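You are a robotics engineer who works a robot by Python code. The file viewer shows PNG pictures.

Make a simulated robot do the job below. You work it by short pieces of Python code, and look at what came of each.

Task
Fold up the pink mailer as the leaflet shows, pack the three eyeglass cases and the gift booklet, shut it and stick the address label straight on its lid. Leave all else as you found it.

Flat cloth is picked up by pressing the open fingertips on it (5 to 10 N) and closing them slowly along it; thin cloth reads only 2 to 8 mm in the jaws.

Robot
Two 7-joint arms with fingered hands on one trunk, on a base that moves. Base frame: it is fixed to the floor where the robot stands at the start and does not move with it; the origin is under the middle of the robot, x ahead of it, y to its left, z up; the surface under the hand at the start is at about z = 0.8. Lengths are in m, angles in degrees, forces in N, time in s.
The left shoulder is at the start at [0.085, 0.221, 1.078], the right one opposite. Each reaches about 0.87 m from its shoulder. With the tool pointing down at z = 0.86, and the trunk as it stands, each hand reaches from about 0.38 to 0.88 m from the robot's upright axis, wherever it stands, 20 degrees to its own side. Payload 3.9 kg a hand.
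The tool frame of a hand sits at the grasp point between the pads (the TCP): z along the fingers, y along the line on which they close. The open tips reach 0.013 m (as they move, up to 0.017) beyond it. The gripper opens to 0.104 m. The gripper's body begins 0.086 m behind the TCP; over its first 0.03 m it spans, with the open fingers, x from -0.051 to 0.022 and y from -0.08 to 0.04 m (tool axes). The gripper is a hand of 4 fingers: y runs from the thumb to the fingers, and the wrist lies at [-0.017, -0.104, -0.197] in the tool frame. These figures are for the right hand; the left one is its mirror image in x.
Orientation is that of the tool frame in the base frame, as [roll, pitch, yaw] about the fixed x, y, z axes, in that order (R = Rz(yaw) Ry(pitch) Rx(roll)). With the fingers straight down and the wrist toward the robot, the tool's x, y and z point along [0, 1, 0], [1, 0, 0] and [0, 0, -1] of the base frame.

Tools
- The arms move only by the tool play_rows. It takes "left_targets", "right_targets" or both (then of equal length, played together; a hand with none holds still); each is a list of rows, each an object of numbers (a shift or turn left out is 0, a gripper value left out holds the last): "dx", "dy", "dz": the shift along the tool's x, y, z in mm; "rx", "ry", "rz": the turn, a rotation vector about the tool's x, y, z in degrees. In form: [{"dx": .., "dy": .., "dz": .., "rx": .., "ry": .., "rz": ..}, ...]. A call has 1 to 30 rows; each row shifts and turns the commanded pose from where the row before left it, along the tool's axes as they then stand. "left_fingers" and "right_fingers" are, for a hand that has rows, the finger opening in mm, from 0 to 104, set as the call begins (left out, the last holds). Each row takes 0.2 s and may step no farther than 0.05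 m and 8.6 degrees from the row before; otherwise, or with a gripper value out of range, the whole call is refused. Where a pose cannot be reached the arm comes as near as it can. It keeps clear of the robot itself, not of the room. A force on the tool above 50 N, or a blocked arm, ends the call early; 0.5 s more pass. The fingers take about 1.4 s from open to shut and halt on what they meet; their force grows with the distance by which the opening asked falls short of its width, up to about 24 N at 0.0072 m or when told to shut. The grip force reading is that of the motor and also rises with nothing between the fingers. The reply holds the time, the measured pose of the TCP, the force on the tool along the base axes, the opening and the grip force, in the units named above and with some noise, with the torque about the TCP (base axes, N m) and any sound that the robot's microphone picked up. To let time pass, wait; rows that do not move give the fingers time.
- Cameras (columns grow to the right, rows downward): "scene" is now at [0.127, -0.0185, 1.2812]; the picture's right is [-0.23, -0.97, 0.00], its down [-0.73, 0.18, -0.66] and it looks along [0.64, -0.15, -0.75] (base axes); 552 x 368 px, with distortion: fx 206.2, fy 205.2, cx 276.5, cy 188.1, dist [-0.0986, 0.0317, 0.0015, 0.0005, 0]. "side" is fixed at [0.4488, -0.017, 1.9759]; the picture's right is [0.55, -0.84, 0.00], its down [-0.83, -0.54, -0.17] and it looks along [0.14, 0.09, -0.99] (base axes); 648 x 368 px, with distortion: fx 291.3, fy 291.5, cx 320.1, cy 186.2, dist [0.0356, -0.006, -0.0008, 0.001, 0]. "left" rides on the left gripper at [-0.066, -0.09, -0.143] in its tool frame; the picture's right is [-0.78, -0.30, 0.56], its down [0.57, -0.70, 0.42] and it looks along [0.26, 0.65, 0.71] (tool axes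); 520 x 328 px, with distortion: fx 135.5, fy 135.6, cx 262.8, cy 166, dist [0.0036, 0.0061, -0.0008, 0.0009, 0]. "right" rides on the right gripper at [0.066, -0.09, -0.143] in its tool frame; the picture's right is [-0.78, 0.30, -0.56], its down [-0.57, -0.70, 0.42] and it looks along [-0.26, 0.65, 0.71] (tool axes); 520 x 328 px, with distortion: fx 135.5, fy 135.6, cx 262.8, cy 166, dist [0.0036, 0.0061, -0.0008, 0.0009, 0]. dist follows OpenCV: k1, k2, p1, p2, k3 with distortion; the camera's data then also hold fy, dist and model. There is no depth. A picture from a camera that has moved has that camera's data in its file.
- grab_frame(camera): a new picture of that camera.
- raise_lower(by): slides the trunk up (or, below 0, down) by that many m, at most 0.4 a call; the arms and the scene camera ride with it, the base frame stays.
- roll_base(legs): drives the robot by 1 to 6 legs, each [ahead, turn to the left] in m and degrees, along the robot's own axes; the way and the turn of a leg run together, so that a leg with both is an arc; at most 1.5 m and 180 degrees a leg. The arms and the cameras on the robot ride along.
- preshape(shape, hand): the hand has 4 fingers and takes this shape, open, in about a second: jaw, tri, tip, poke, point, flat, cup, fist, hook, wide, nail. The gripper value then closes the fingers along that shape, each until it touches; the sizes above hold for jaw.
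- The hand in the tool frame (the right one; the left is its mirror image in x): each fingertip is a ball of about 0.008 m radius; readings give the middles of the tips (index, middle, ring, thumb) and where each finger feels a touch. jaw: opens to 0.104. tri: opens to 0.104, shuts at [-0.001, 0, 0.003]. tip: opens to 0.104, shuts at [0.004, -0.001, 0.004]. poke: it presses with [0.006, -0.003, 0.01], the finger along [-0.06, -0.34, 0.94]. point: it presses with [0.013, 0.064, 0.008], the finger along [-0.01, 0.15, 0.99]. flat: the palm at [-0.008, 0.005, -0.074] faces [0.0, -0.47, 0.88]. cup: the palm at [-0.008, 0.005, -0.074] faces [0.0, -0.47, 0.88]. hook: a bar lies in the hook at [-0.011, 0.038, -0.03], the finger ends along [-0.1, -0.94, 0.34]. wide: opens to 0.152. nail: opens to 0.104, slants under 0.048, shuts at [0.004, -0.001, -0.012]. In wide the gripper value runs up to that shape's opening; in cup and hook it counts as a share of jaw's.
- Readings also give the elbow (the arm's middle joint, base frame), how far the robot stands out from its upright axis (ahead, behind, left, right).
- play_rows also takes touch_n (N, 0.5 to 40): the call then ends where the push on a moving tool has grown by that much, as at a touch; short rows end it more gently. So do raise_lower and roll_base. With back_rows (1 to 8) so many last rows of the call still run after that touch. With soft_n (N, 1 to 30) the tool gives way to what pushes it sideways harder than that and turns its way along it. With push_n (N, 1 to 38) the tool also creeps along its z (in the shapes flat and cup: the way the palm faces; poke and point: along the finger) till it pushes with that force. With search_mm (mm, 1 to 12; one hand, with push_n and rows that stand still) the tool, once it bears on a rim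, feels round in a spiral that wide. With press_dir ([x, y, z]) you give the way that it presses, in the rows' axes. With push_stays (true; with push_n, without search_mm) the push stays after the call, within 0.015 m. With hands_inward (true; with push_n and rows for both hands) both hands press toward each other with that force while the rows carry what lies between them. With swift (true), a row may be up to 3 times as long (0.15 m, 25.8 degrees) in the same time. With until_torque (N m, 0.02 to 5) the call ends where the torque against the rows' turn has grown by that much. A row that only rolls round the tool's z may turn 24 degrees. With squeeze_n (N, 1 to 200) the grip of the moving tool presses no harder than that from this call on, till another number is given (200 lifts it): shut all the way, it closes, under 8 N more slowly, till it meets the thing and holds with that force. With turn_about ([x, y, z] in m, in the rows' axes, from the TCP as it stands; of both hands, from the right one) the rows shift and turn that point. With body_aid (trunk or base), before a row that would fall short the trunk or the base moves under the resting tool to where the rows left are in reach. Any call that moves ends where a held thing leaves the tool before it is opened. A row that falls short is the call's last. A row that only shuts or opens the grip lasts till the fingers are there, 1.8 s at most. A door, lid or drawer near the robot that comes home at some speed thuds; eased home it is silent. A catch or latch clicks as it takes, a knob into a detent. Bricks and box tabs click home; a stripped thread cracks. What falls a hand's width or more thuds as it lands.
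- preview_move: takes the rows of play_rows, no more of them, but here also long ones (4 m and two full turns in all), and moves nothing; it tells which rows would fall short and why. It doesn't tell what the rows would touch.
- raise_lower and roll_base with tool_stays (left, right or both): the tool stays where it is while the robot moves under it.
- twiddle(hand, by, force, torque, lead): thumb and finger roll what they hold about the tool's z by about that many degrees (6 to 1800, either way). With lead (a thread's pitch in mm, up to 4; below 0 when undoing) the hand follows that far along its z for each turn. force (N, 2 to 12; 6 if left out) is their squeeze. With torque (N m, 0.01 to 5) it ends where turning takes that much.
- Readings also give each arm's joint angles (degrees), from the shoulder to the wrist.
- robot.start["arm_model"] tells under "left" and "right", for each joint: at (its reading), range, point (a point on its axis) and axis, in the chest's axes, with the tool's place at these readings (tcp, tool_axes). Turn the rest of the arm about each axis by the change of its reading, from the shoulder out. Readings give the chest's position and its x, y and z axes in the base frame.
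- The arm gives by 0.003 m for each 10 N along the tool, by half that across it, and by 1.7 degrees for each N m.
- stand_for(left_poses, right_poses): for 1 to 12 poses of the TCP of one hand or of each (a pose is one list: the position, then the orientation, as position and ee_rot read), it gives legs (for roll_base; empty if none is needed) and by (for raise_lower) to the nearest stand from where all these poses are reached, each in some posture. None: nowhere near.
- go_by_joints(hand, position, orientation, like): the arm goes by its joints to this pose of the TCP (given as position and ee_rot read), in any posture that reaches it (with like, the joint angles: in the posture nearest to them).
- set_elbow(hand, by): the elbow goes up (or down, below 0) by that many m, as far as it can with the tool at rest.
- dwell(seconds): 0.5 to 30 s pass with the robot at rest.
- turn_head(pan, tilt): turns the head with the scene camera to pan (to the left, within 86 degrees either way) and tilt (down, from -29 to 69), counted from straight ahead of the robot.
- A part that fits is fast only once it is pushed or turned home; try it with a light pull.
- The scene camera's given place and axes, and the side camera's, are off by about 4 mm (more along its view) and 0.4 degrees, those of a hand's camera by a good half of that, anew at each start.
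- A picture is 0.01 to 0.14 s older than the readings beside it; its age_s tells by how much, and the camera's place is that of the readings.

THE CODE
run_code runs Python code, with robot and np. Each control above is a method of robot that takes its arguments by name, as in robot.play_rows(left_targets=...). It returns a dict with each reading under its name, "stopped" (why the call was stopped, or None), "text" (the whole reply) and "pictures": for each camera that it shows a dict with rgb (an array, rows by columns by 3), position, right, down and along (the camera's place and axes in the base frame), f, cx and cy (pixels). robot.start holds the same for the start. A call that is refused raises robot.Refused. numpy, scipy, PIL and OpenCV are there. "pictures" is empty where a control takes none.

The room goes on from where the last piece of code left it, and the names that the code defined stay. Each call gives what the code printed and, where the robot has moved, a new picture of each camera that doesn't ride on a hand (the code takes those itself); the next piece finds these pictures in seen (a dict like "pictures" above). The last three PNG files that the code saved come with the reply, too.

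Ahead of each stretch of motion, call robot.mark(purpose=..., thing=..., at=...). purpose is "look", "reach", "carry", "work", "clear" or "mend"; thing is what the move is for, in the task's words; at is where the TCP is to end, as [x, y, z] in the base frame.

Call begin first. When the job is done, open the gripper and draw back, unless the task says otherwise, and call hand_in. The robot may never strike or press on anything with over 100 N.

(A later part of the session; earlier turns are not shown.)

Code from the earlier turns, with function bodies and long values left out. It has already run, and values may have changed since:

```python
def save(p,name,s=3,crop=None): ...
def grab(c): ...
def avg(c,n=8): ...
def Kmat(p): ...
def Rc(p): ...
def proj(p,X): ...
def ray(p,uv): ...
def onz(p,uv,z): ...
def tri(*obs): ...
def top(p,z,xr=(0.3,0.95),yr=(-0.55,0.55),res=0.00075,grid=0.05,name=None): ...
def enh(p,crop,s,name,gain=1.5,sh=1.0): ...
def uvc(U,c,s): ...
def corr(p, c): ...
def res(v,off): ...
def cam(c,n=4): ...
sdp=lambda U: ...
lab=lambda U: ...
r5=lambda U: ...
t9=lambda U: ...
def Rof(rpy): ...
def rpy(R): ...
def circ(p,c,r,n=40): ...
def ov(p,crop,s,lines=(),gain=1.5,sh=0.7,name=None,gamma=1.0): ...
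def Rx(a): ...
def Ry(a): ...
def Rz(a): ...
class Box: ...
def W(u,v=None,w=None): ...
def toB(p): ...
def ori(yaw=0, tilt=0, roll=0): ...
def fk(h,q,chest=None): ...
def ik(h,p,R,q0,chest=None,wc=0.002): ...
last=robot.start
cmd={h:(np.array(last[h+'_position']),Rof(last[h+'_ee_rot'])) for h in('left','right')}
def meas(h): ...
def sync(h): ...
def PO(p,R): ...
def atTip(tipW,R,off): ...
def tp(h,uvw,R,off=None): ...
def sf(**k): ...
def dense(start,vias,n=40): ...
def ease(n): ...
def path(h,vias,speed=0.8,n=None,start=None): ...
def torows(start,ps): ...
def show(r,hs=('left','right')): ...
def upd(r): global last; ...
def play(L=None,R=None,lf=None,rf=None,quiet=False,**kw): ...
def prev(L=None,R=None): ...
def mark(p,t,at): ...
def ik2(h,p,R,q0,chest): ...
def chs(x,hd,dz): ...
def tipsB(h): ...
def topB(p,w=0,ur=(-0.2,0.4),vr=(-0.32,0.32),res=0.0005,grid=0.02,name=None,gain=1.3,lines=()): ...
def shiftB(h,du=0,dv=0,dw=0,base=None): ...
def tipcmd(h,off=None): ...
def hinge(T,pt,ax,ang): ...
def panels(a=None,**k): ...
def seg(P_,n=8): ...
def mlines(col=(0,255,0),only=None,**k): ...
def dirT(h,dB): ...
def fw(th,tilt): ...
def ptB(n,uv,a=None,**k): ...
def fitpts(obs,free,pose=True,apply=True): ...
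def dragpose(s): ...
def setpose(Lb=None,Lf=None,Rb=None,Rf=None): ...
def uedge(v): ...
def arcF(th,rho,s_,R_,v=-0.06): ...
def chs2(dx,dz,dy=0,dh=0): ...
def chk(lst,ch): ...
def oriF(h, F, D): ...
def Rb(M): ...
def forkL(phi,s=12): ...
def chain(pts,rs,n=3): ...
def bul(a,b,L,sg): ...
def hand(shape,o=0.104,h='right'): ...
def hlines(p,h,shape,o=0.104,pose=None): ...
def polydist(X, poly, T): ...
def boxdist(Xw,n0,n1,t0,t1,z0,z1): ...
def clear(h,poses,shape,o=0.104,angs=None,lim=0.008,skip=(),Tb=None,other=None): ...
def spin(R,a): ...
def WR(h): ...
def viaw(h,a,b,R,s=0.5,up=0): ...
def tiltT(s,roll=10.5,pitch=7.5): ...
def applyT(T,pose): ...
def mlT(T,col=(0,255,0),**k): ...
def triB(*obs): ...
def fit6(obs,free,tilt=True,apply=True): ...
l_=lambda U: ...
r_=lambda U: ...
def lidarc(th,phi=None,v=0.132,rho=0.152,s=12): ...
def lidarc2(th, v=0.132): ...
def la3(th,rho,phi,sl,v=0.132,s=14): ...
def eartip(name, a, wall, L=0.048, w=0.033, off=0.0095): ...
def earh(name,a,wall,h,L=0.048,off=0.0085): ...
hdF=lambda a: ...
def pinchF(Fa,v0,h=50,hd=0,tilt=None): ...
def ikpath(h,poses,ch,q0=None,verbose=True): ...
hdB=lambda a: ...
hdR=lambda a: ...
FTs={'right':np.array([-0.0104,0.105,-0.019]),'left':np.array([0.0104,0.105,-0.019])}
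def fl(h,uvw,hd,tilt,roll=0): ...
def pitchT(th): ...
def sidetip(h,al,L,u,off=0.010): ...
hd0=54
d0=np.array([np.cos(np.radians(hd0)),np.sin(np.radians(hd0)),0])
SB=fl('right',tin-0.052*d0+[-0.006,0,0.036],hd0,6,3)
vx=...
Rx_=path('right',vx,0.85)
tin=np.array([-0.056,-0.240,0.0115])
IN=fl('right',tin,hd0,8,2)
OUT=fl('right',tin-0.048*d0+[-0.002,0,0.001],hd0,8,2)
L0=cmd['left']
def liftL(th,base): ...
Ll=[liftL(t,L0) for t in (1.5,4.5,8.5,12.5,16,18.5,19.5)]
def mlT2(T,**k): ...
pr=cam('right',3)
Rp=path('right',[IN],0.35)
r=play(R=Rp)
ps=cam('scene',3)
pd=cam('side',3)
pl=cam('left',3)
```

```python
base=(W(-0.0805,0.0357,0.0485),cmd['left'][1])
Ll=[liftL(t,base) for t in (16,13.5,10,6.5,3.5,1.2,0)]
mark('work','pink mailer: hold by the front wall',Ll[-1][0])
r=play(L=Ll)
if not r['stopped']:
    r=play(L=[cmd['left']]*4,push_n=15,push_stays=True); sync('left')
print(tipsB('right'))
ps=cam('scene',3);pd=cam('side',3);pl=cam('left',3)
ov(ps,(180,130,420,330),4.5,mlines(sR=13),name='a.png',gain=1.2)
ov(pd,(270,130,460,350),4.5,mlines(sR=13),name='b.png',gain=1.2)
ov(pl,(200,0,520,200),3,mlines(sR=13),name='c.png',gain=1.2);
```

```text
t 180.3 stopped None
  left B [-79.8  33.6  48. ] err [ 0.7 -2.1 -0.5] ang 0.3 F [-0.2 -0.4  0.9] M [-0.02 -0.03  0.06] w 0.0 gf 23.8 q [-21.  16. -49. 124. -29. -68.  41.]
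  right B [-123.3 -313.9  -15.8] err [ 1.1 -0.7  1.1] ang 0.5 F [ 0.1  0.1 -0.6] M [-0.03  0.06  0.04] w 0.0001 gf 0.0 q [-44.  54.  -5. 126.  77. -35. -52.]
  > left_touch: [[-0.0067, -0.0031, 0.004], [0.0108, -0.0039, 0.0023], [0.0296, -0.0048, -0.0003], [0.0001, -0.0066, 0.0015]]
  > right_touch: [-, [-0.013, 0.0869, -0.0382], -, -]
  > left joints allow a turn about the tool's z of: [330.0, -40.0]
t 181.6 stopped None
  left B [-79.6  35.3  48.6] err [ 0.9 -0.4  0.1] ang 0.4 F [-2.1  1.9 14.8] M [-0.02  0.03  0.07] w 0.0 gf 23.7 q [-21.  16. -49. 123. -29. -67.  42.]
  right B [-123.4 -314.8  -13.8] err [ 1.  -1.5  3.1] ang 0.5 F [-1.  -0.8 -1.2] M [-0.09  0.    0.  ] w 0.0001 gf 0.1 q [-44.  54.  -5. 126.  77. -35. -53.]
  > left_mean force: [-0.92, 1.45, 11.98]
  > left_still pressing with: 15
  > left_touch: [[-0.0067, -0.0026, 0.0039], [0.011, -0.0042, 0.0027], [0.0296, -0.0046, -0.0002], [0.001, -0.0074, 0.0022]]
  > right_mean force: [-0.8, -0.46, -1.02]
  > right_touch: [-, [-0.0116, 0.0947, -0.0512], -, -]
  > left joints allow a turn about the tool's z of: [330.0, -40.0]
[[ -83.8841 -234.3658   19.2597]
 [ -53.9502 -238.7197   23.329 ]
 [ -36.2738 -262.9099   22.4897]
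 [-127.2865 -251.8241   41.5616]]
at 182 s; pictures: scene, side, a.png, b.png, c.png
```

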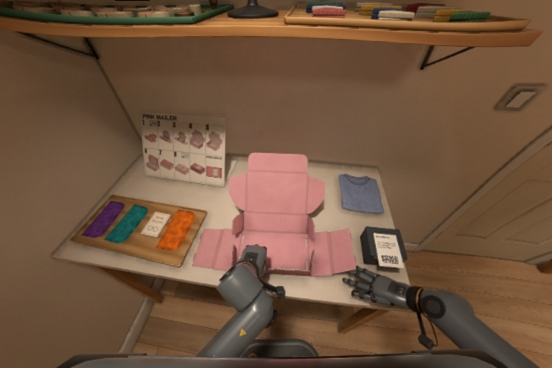

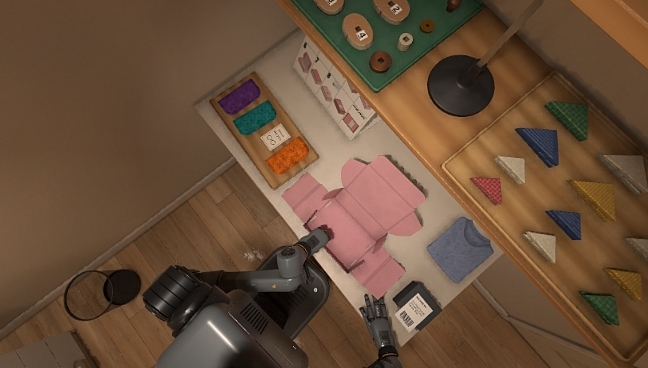

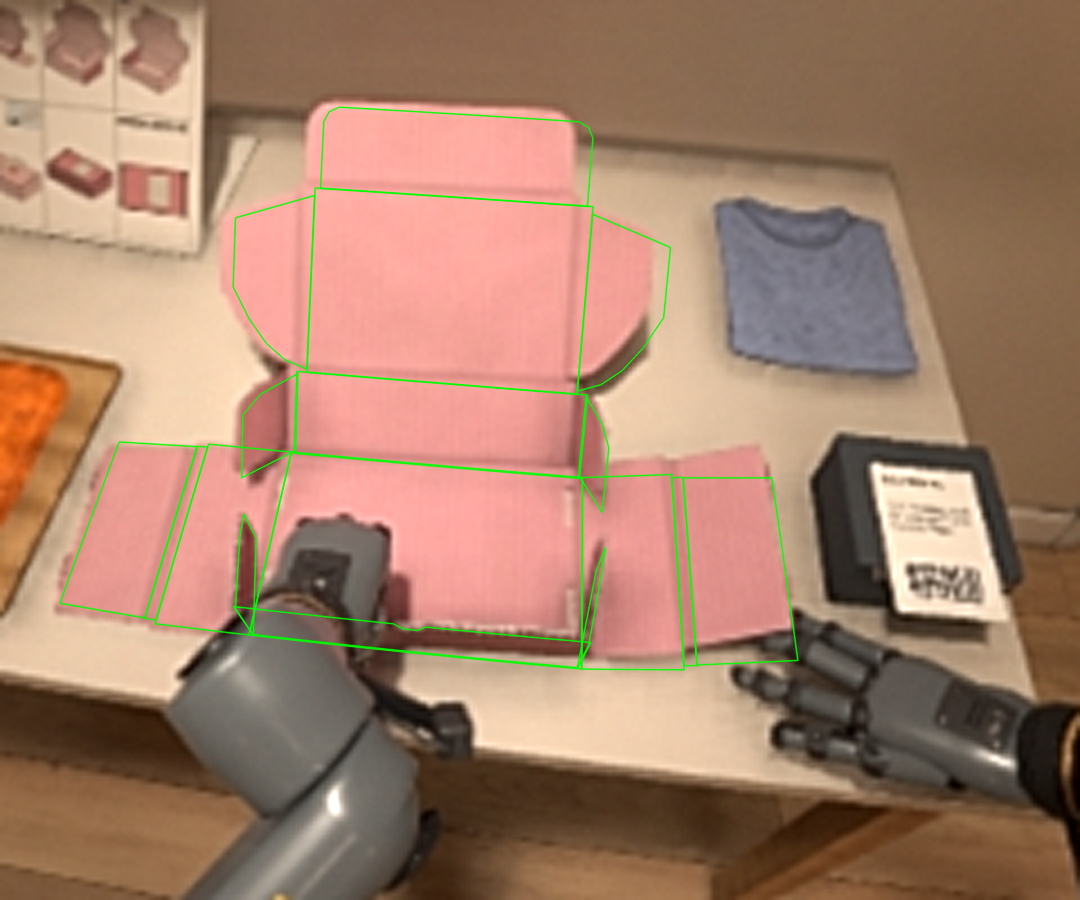

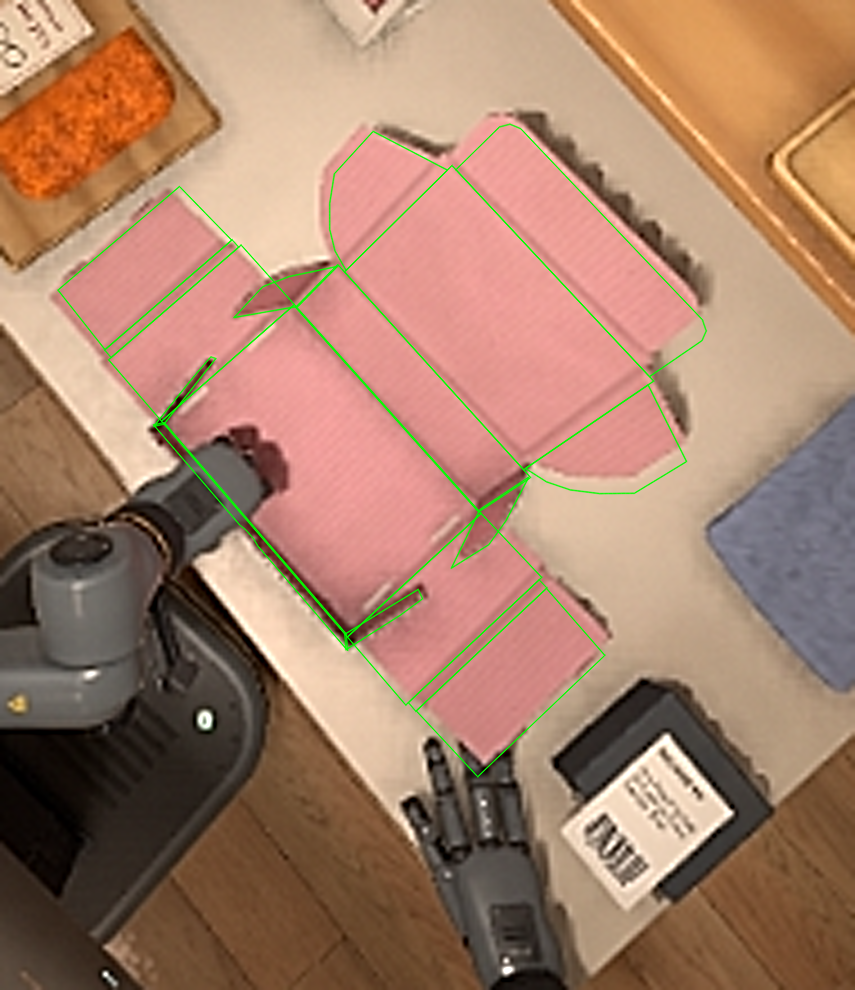

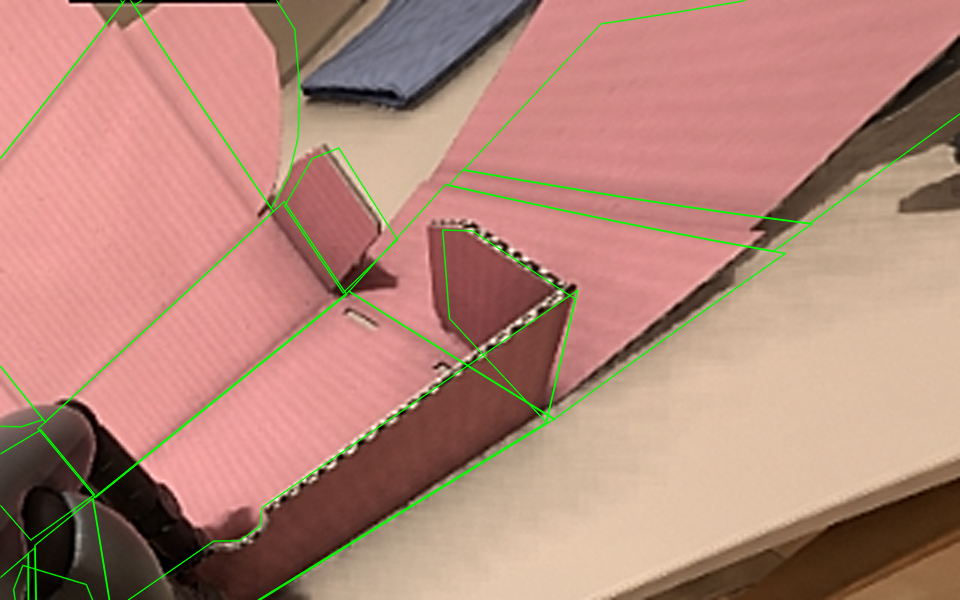

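```python
topB(pd,0,(-0.12,0.12),(-0.3,0.3),0.0005,name='a.png');print(last['right_fingertips'])
```

```text
[[0.0159, 0.0919, -0.0205], [-0.0108, 0.1064, -0.0234], [-0.0393, 0.0972, -0.0246], [0.0415, 0.0556, -0.0472]]
at 182 s; pictures: a.png
```

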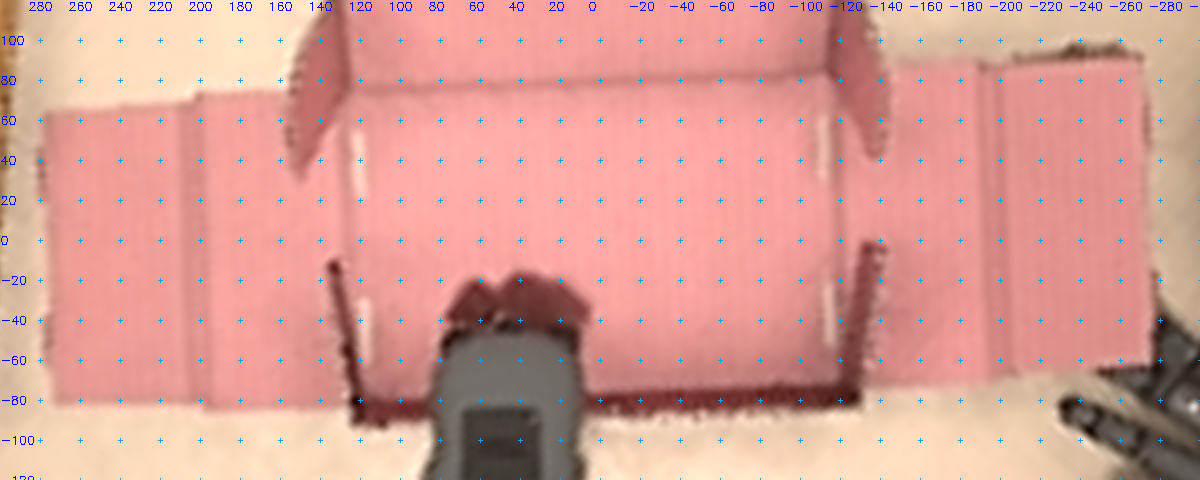

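```python
setpose((38,120.3),(-45.5,117.3),(47,-111.8),(-36.5,-115))
FTs['right']=np.array([-0.0106,0.105,-0.020]);FTs['left']=FTs['right']*[-1,1,1]
print(toB(cmd['right'][0]+cmd['right'][1]@FTs['right']))
hold=('left','jaw',0.0,cmd['left'])
RS=[(27,0.108,-0.055,52,8,2),(41,0.110,-0.049,55,9,1),(56,0.118,-0.043,64,11,0),(70,0.126,-0.038,75,15,0),(82,0.132,-0.035,84,20,0),(91,0.136,-0.034,89,24,0)]
Rr=[fl('right',sidetip('right',a,L,u),hd,ti,ro) for a,L,u,hd,ti,ro in RS]
clear('right',Rr,'flat',angs=[dict(sR=q[0]) for q in RS],lim=0.02,other=hold)
Rr2=path('right',Rr,0.6);print(len(Rr2))
clear('right',Rr2,'flat',lim=0.02,skip=('s2R','s1R','sR'))
prev(R=Rr2)
```

```text
shift [0.75 2.7 ] 2.2089275997582924 now [ 0.5102 -0.0784  0.803 ] -13.487017078900623 n 0.5101112083731516 t 0.0789936458069374
[-0.0654 -0.2387  0.0171]
    right ('palm', 'label') [(0, 16)]
    right ('index', 's1R') [(0, 14), (1, 16)]
    right ('index', 's2R') [(0, 3), (1, -1), (2, 1), (3, 6), (4, 10), (5, 11)]
    right ('middle', 's1R') [(0, 19)]
    right ('middle', 's2R') [(0, -5), (1, 1), (2, 1), (3, 1), (4, 0), (5, 0)]
    right ('ring', 'label') [(0, 20)]
    right ('ring', 's2R') [(0, 5), (1, 14), (2, 16), (3, 14), (4, 11), (5, 9)]
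10
    right ('palm', 'label') [(0, 20), (1, 18)]
    right ('index', 'table') [(0, 20)]
    right ('middle', 'table') [(0, 20)]
    right ('ring', 'label') [(0, 19)]
every row is in reach
right fingertips at the last pose, as now bent (base frame): [[0.42, -0.201, 0.933], [0.449, -0.197, 0.945], [0.474, -0.213, 0.936], [0.385, -0.238, 0.943]]
at 182 s; pictures: scene, side
```

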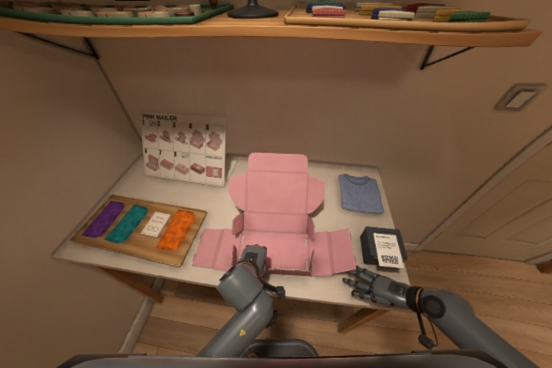

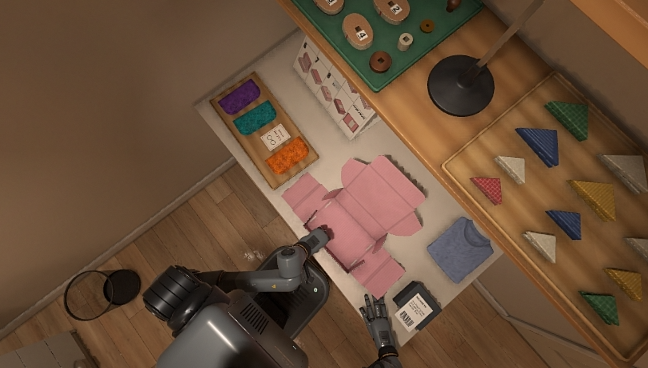

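```python
Rp=path('right',Rr[:3],0.5)
mark('work','pink mailer: right side wall up',Rp[-1][0])
r=play(R=Rp);print(tipsB('right'))
ps=cam('scene',3);pd=cam('side',3);pl=cam('left',3)
ov(ps,(220,170,420,330),5,mlines(sR=56),name='a.png',gain=1.2)
ov(pd,(300,190,440,340),6,mlines(sR=56),name='b.png',gain=1.2)
ov(pl,(200,0,520,200),3,mlines(sR=56),name='c.png',gain=1.2);
```

```text
t 184.1 stopped None
  left B [-79.   35.7  48.6] err [0. 0. 0.] ang 0.1 F [-1.   2.  15.5] M [-0.04  0.    0.07] w 0.0 gf 23.7 q [-21.  16. -49. 123. -29. -67.  42.]
  right B [ -94.7 -282.    53.7] err [ 1.3 -1.5  1.6] ang 0.3 F [-0.9 -1.  -0.1] M [ 0.03 -0.   -0.01] w 0.0961 gf 0.1 q [-36.  60.  -1. 131.  86. -44. -55.]
  > left_still pressing with: 15
  > left_touch: [[-0.0071, -0.003, 0.0034], [0.0114, -0.0044, 0.0017], [0.0292, -0.0058, 0.0008], [-0.0002, -0.0069, 0.003]]
  > right_touch: [[0.0213, 0.1052, -0.0274], -, -, -]
  > right joints allow a turn about the tool's z of: [80.0, -230.0]
[[ -70.1331 -194.0373  100.2159]
 [ -40.6872 -197.0956   92.4293]
 [ -19.3666 -217.6838   95.8504]
 [-111.7348 -222.6035  110.4747]]
at 184 s; pictures: scene, side, a.png, b.png, c.png
```

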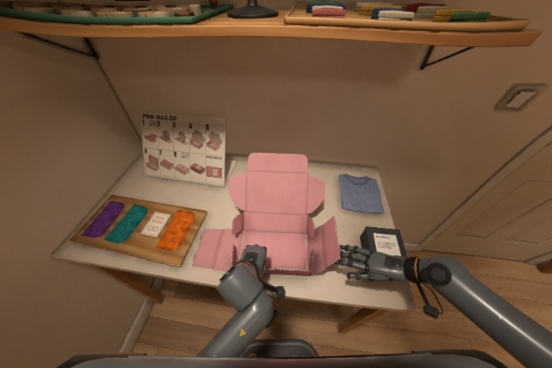

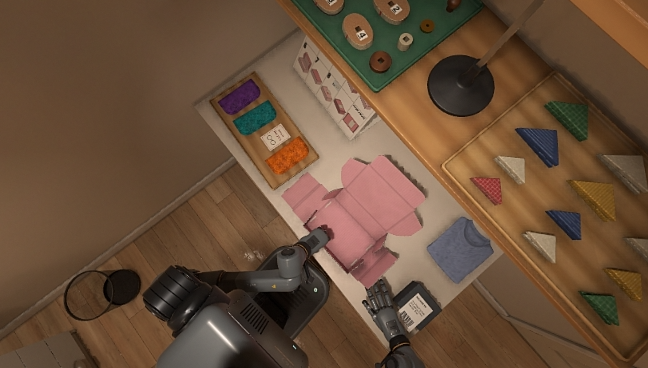

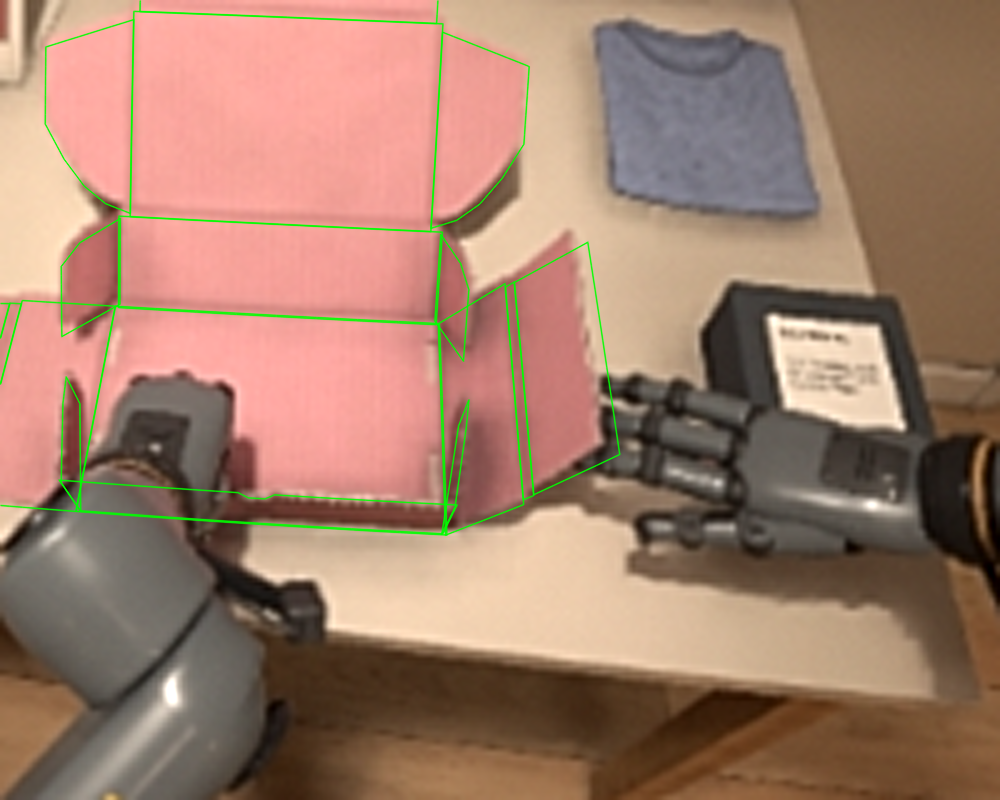

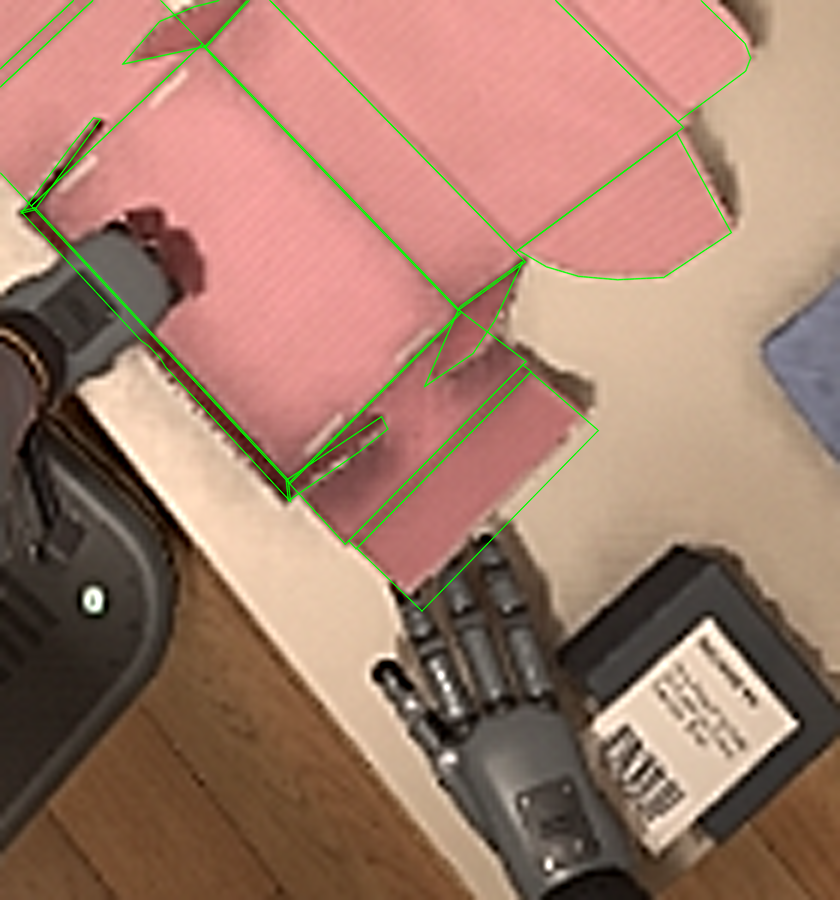

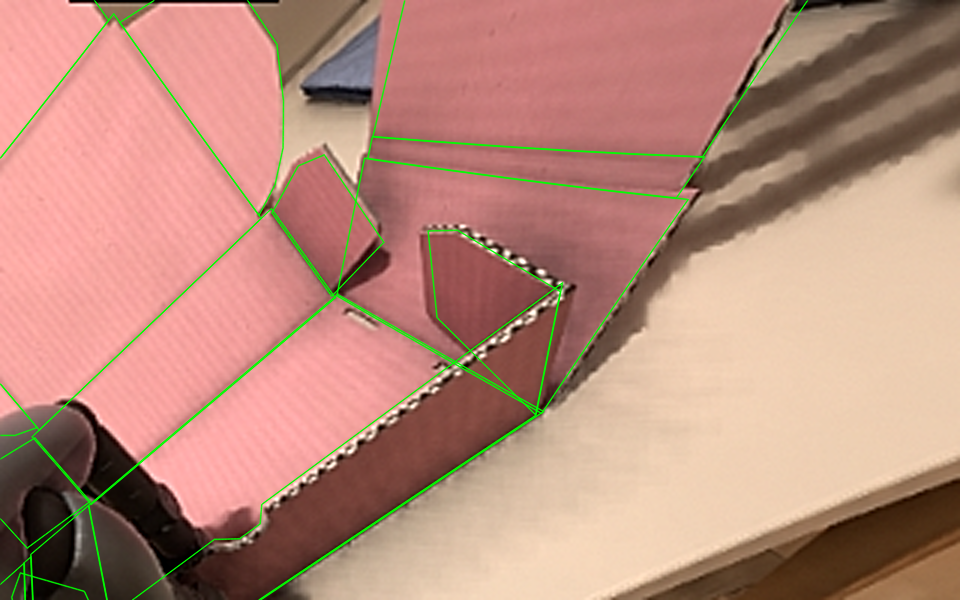

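```python
RS2=[(70,0.124,-0.038,75,15,0),(82,0.130,-0.035,84,21,0),(93,0.134,-0.034,89,26,0)]
Rr=[fl('right',sidetip('right',a,L,u),hd,ti,ro) for a,L,u,hd,ti,ro in RS2]
Rp=path('right',Rr,0.7)
mark('work','pink mailer: right side wall up',Rp[-1][0])
r=play(R=Rp);print(tipsB('right'))
ps=cam('scene',3);pd=cam('side',3);pl=cam('left',3)
k=dict(sR=89,s1R=4,s2R=4,eBR=90,eFR=90)
ov(ps,(220,170,420,330),5,mlines(**k),name='a.png',gain=1.2)
ov(pd,(300,190,440,340),6,mlines(**k),name='b.png',gain=1.2)
ov(pl,(200,0,520,200),3,mlines(**k),name='c.png',gain=1.2);
```

```text
t 185.9 stopped None
  left B [-78.9  35.6  48.5] err [ 0.1 -0.1 -0.1] ang 0.1 F [-0.6  1.1 14.1] M [0.01 0.02 0.09] w 0.0 gf 24.2 q [-21.  16. -49. 123. -30. -67.  42.]
  right B [ -45.2 -211.4   69.6] err [ 0.8 -1.5  0.3] ang 0.3 F [0.2 0.7 0.4] M [ 0.04 -0.01  0.01] w 0.0 gf 0.0 q [-10.  52. -10. 113. 109. -66. -79.]
  > left_still pressing with: 15
  > left_touch: [[-0.007, -0.0039, 0.0036], [0.01, -0.0036, 0.0027], [0.0292, -0.0048, -0.0004], [0.0, -0.0075, 0.0022]]
  > right_touch: [-, [-0.0071, 0.1153, -0.0189], -, -]
  > right joints allow a turn about the tool's z of: [170.0, -140.0]
[[ -61.1089 -135.5579  133.7148]
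 [ -32.6182 -125.0244  132.922 ]
 [  -4.594  -135.2121  133.9182]
 [ -86.2173 -181.0617  136.2423]]
at 186 s; pictures: scene, side, a.png, b.png, c.png
```

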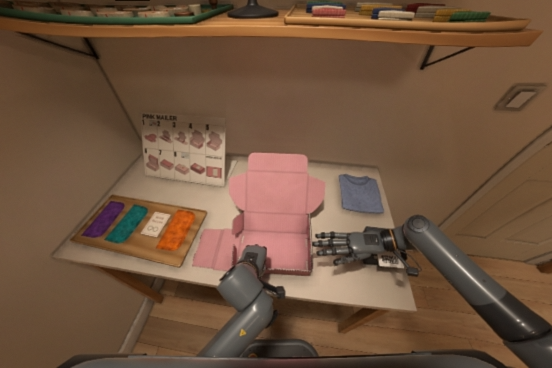

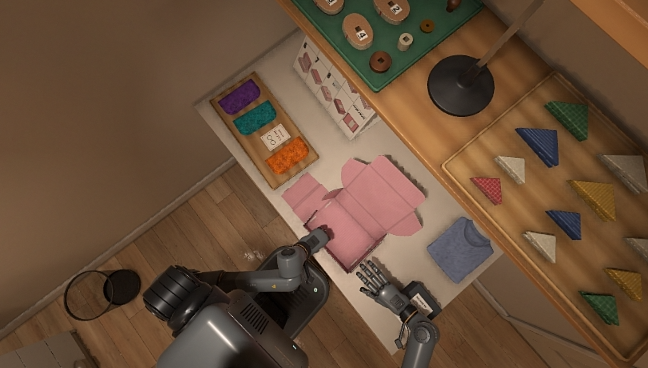

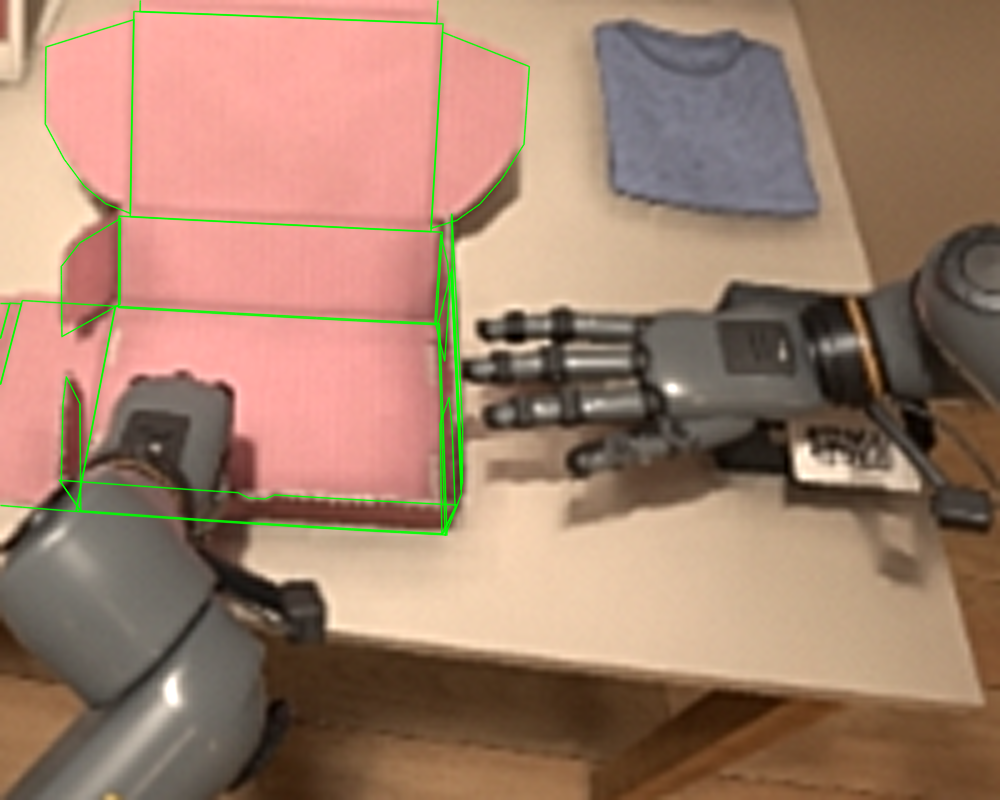

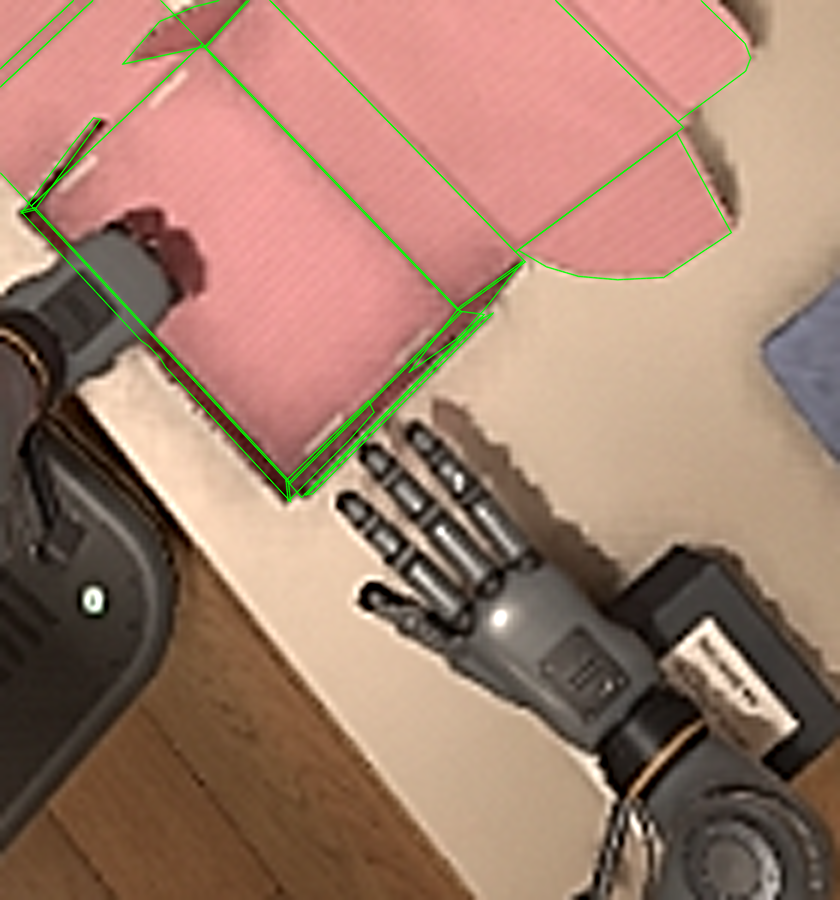

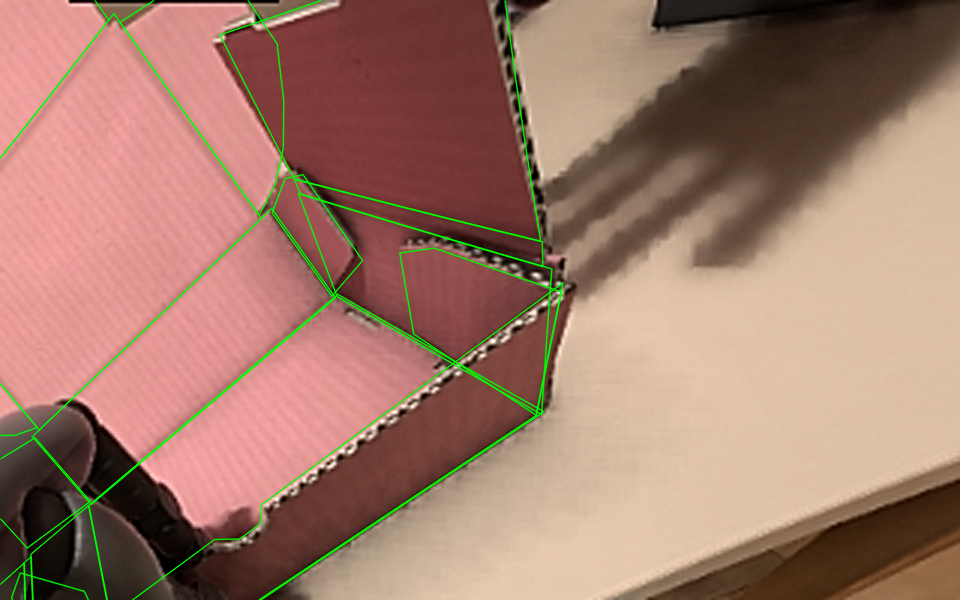

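```python
mark('work','pink mailer: right inner flap rolled over',cmd['right'][0])
r=upd(robot.preshape(shape='jaw',hand='right'));show(r,('right',));print(tipsB('right'))
def jw(h,tip,hd,tilt,o):
    s=1 if h=='right' else -1
    return tp(h,tip,ori(hd,tilt),np.array([-0.011*s,o/2+0.008,0.004]))
def rolltip(h,be,r,u):
    s=1 if h=='left' else -1;b=np.radians(be)
    k=min(1,max(0,(be-45)/60));hv=0.1225-0.009*k;r=r-0.009*k;hw=0.0715
    return np.array([u,s*(hv-r*np.sin(b)+0.009*np.cos(b)),hw+r*np.cos(b)+0.009*np.sin(b)])
for be,r_ in[(0,55),(20,56),(40,56),(60,57),(80,57),(95,56),(110,55),(125,55)]: print(be,np.round(rolltip('right',be,r_/1000,0)*1000))
pl=cam('left',3);ps=cam('scene',3)
k=dict(sR=73,s1R=4,s2R=4,eBR=85,eFR=88)
ov(ps,(220,170,420,330),5,mlines(**k),name='a.png',gain=1.2)
ov(pl,(200,0,520,200),3,mlines(**k),name='c.png',gain=1.2);
```

```text
t 186.8 stopped None
  right B [ -44.7 -211.7   69.5] err [ 1.4 -1.8  0.2] ang 0.2 F [0.7 0.5 0.2] M [ 0.05  0.03 -0.02] w 0.0976 gf 0.1 q [-10.  52. -10. 113. 109. -66. -79.]
  > left_still pressing with: 15
  > left_touch: [[-0.0073, -0.0039, 0.0045], [0.0116, -0.0035, 0.0021], [0.0298, -0.0054, 0.0003], [-0.0006, -0.0074, 0.0013]]
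  > right_touch: [-, -, [-0.0315, 0.0737, 0.004], -]
[[ -55.9845 -155.9538   95.0122]
 [ -33.1403 -153.6576   92.8741]
 [  -7.8203 -152.7521  100.4146]
 [ -53.7662 -256.7587   42.6425]]
0 [   0. -132.  126.]
20 [   0. -112.  127.]
40 [  0. -93. 120.]
60 [  0. -77. 107.]
80 [  0. -68.  89.]
95 [  0. -66.  76.]
110 [  0. -67.  64.]
125 [  0. -71.  52.]
at 187 s; pictures: scene, side, a.png, c.png
```

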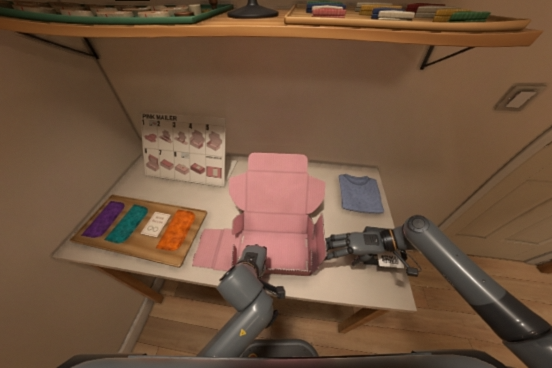

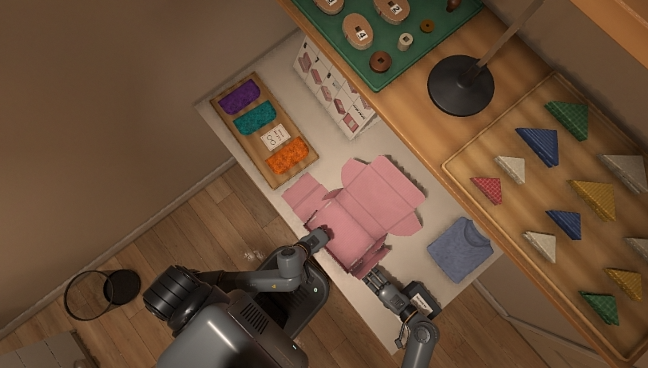

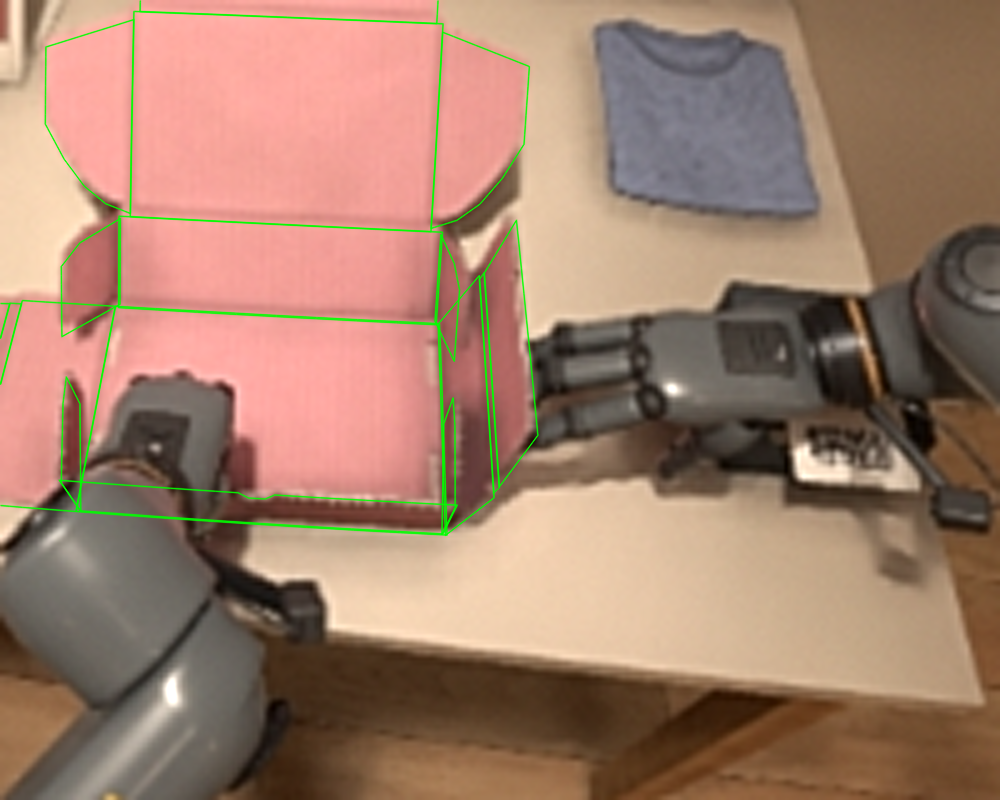

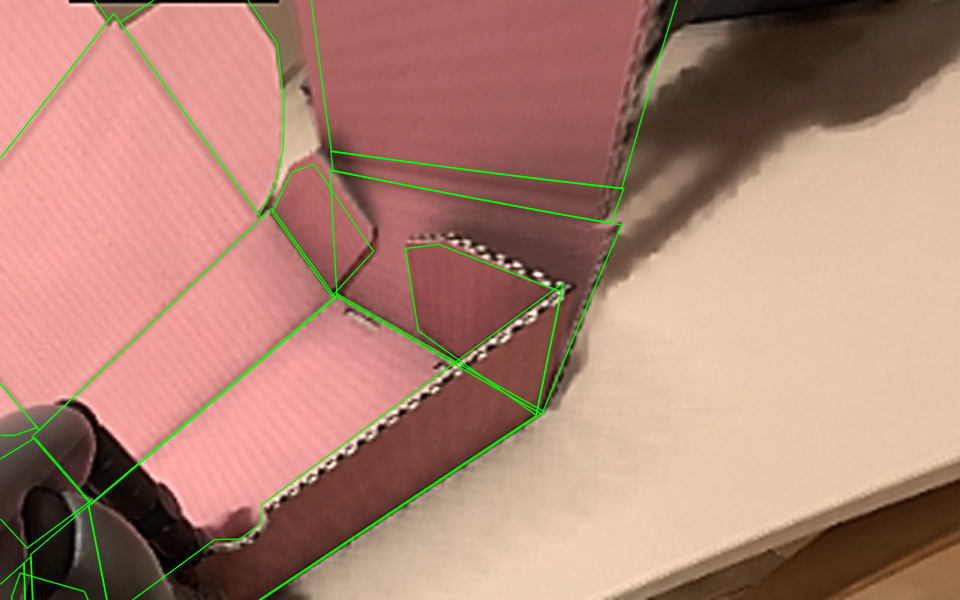

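```python
Rp=[jw('right',(-0.034,-0.153,0.101),89.3,27,80),] if False else []
Rp=[jw('right',(-0.034,-0.153,0.100),89.3,27,0.080),jw('right',(-0.035,-0.147,0.111),89.6,28,0.062),jw('right',(-0.036,-0.138,0.120),90,29,0.050)]
Rp+=[jw('right',rolltip('right',be,0.055,-0.037),90,ti,0.05) for be,ti in((4,30),(14,30),(25,29),(35,28),(43,27),(47,26.5))]
clear('right',Rp[2:],'jaw',0.05,angs=[dict(sR=90,s1R=b/2,s2R=b/2) for b in(0,4,14,25,35,43,47)],lim=0.006,other=hold)
mark('work','pink mailer: right inner flap rolled over',Rp[-1][0])
r=play(R=Rp,rf=50);print(tipsB('right'))
ps=cam('scene',3);pd=cam('side',3);pl=cam('left',3)
k=dict(sR=91,s1R=23,s2R=23,eBR=100,eFR=90)
ov(ps,(220,170,420,330),5,mlines(**k),name='a.png',gain=1.2)
ov(pd,(300,190,440,340),6,mlines(**k),name='b.png',gain=1.2)
ov(pl,(240,0,440,160),5,mlines(**k),name='c.png',gain=1.4);
```

```text
right ('middle', 's2R') [(0, 2), (1, -3), (2, -1), (3, -1), (4, -2), (5, -3), (6, -3)]
    right ('index', 's2R') [(1, 0), (2, -1), (3, -1), (4, -2), (5, -3), (6, -3)]
    right ('ring', 's2R') [(1, 1), (2, 2), (3, 2), (4, 1), (5, 1), (6, 1)]
t 189.3 stopped None
  left B [-79.   35.6  48.4] err [ 0.  -0.1 -0.2] ang 0.2 F [-0.9  1.9 14.4] M [0.01 0.02 0.05] w 0.0 gf 24.0 q [-21.  16. -49. 123. -30. -67.  42.]
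  right B [ -45.6 -122.1  106.1] err [ 2.4 -2.5  1.9] ang 0.2 F [-0.1 -2.5  2.1] M [ 0.1  -0.01 -0.04] w 0.0502 gf 0.0 q [ -4.  51. -19. 122. 100. -58. -66.]
  > left_still pressing with: 15
  > left_touch: [[-0.0067, -0.0048, 0.0035], [0.0109, -0.0038, 0.0032], [0.0291, -0.0045, -0.0001], [0.0003, -0.0072, 0.0021]]
  > right_touch: [[0.0082, 0.0351, 0.0125], [-0.0124, 0.0338, 0.0121], -, -]
  > right joints allow a turn about the tool's z of: [130.0, -170.0]
[[ -56.8022  -90.6071  116.9672]
 [ -34.409   -88.9693  117.9016]
 [ -13.904   -92.1242  121.0212]
 [ -45.5593 -149.7644   88.4628]]
at 189 s; pictures: scene, side, a.png, b.png, c.png
```

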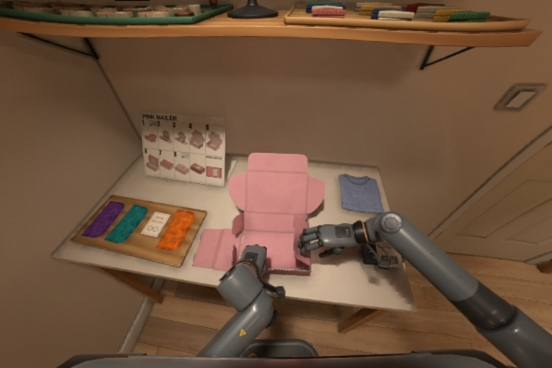

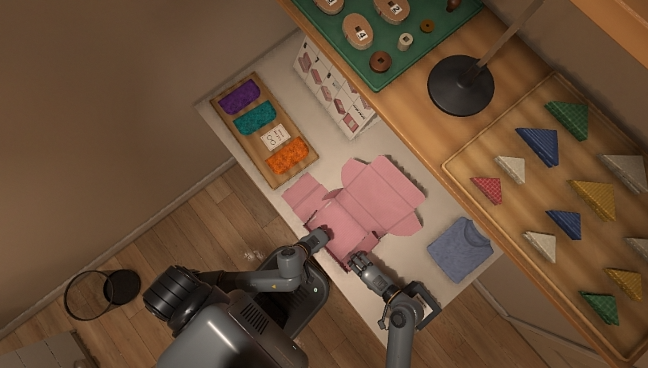

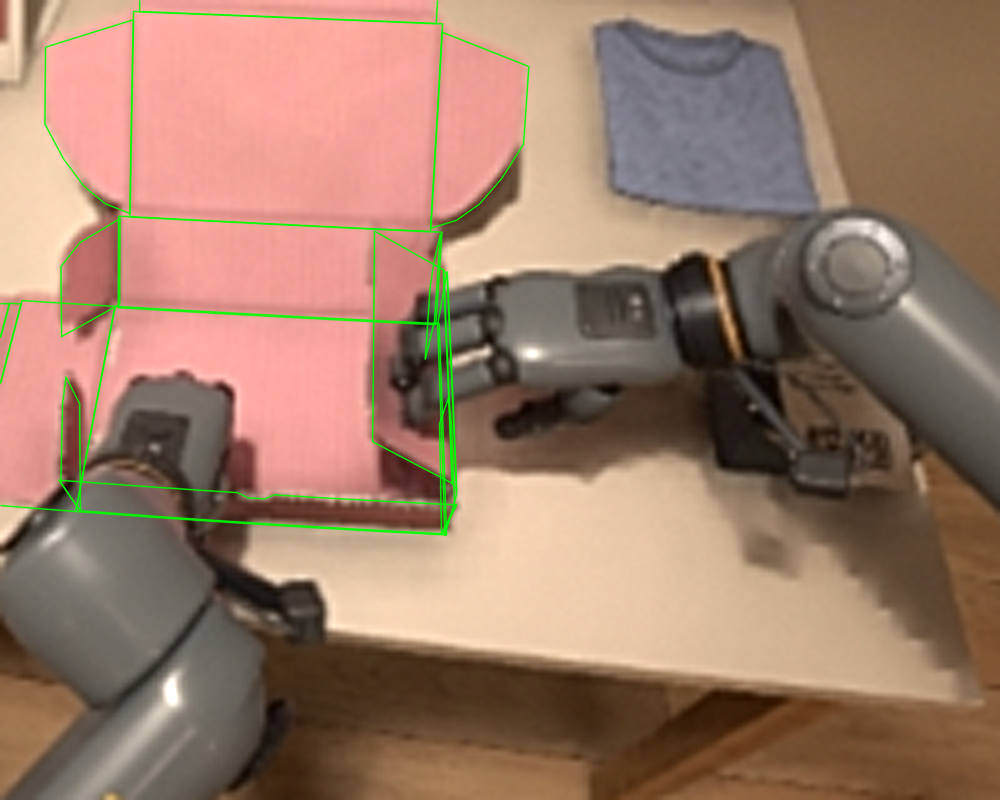

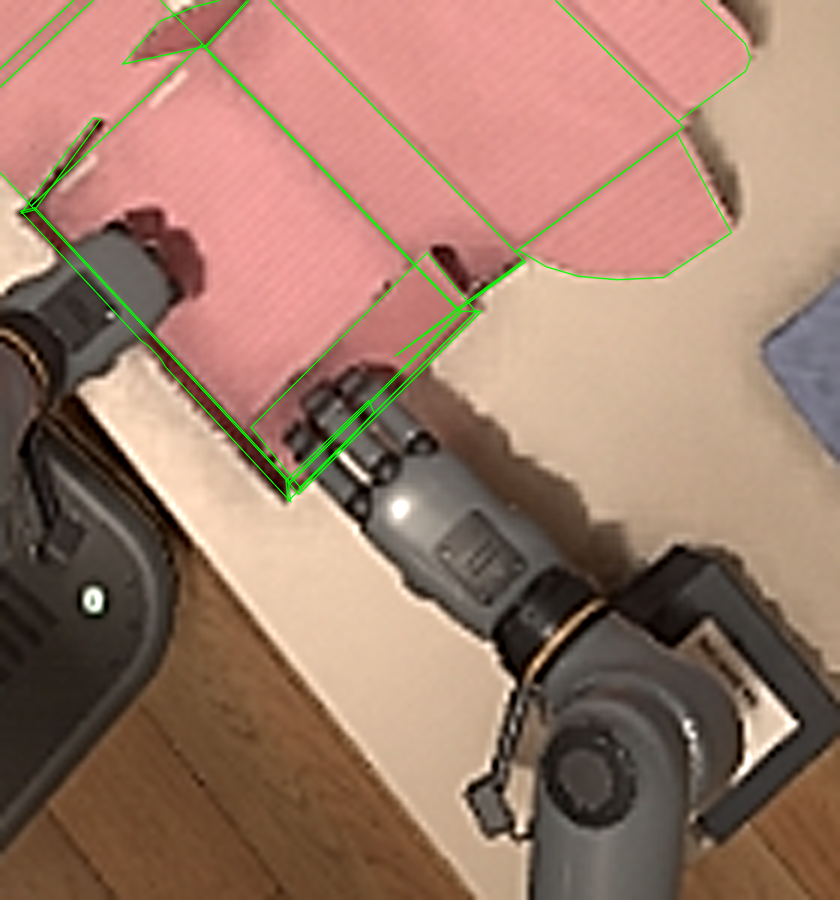

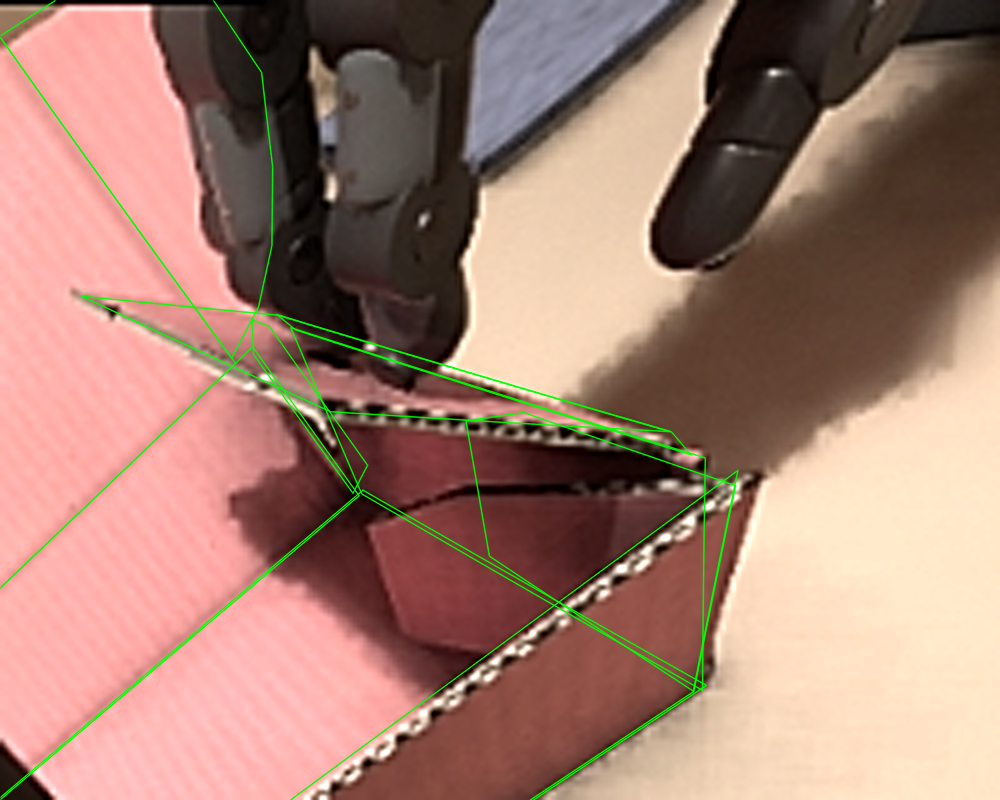

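```python
pl=cam('left',8);pr=cam('right',6);pd=cam('side',8)
ov(pl,(240,30,420,160),6,(),name='a.png',gain=1.3,gamma=0.7)
ov(pr,(150,60,400,280),4,(),name='b.png',gain=1.3,gamma=0.8)
ov(pd,(335,215,400,285),14,(),name='c.png',gain=1.2);
```

```text
at 189 s; pictures: a.png, b.png, c.png
```

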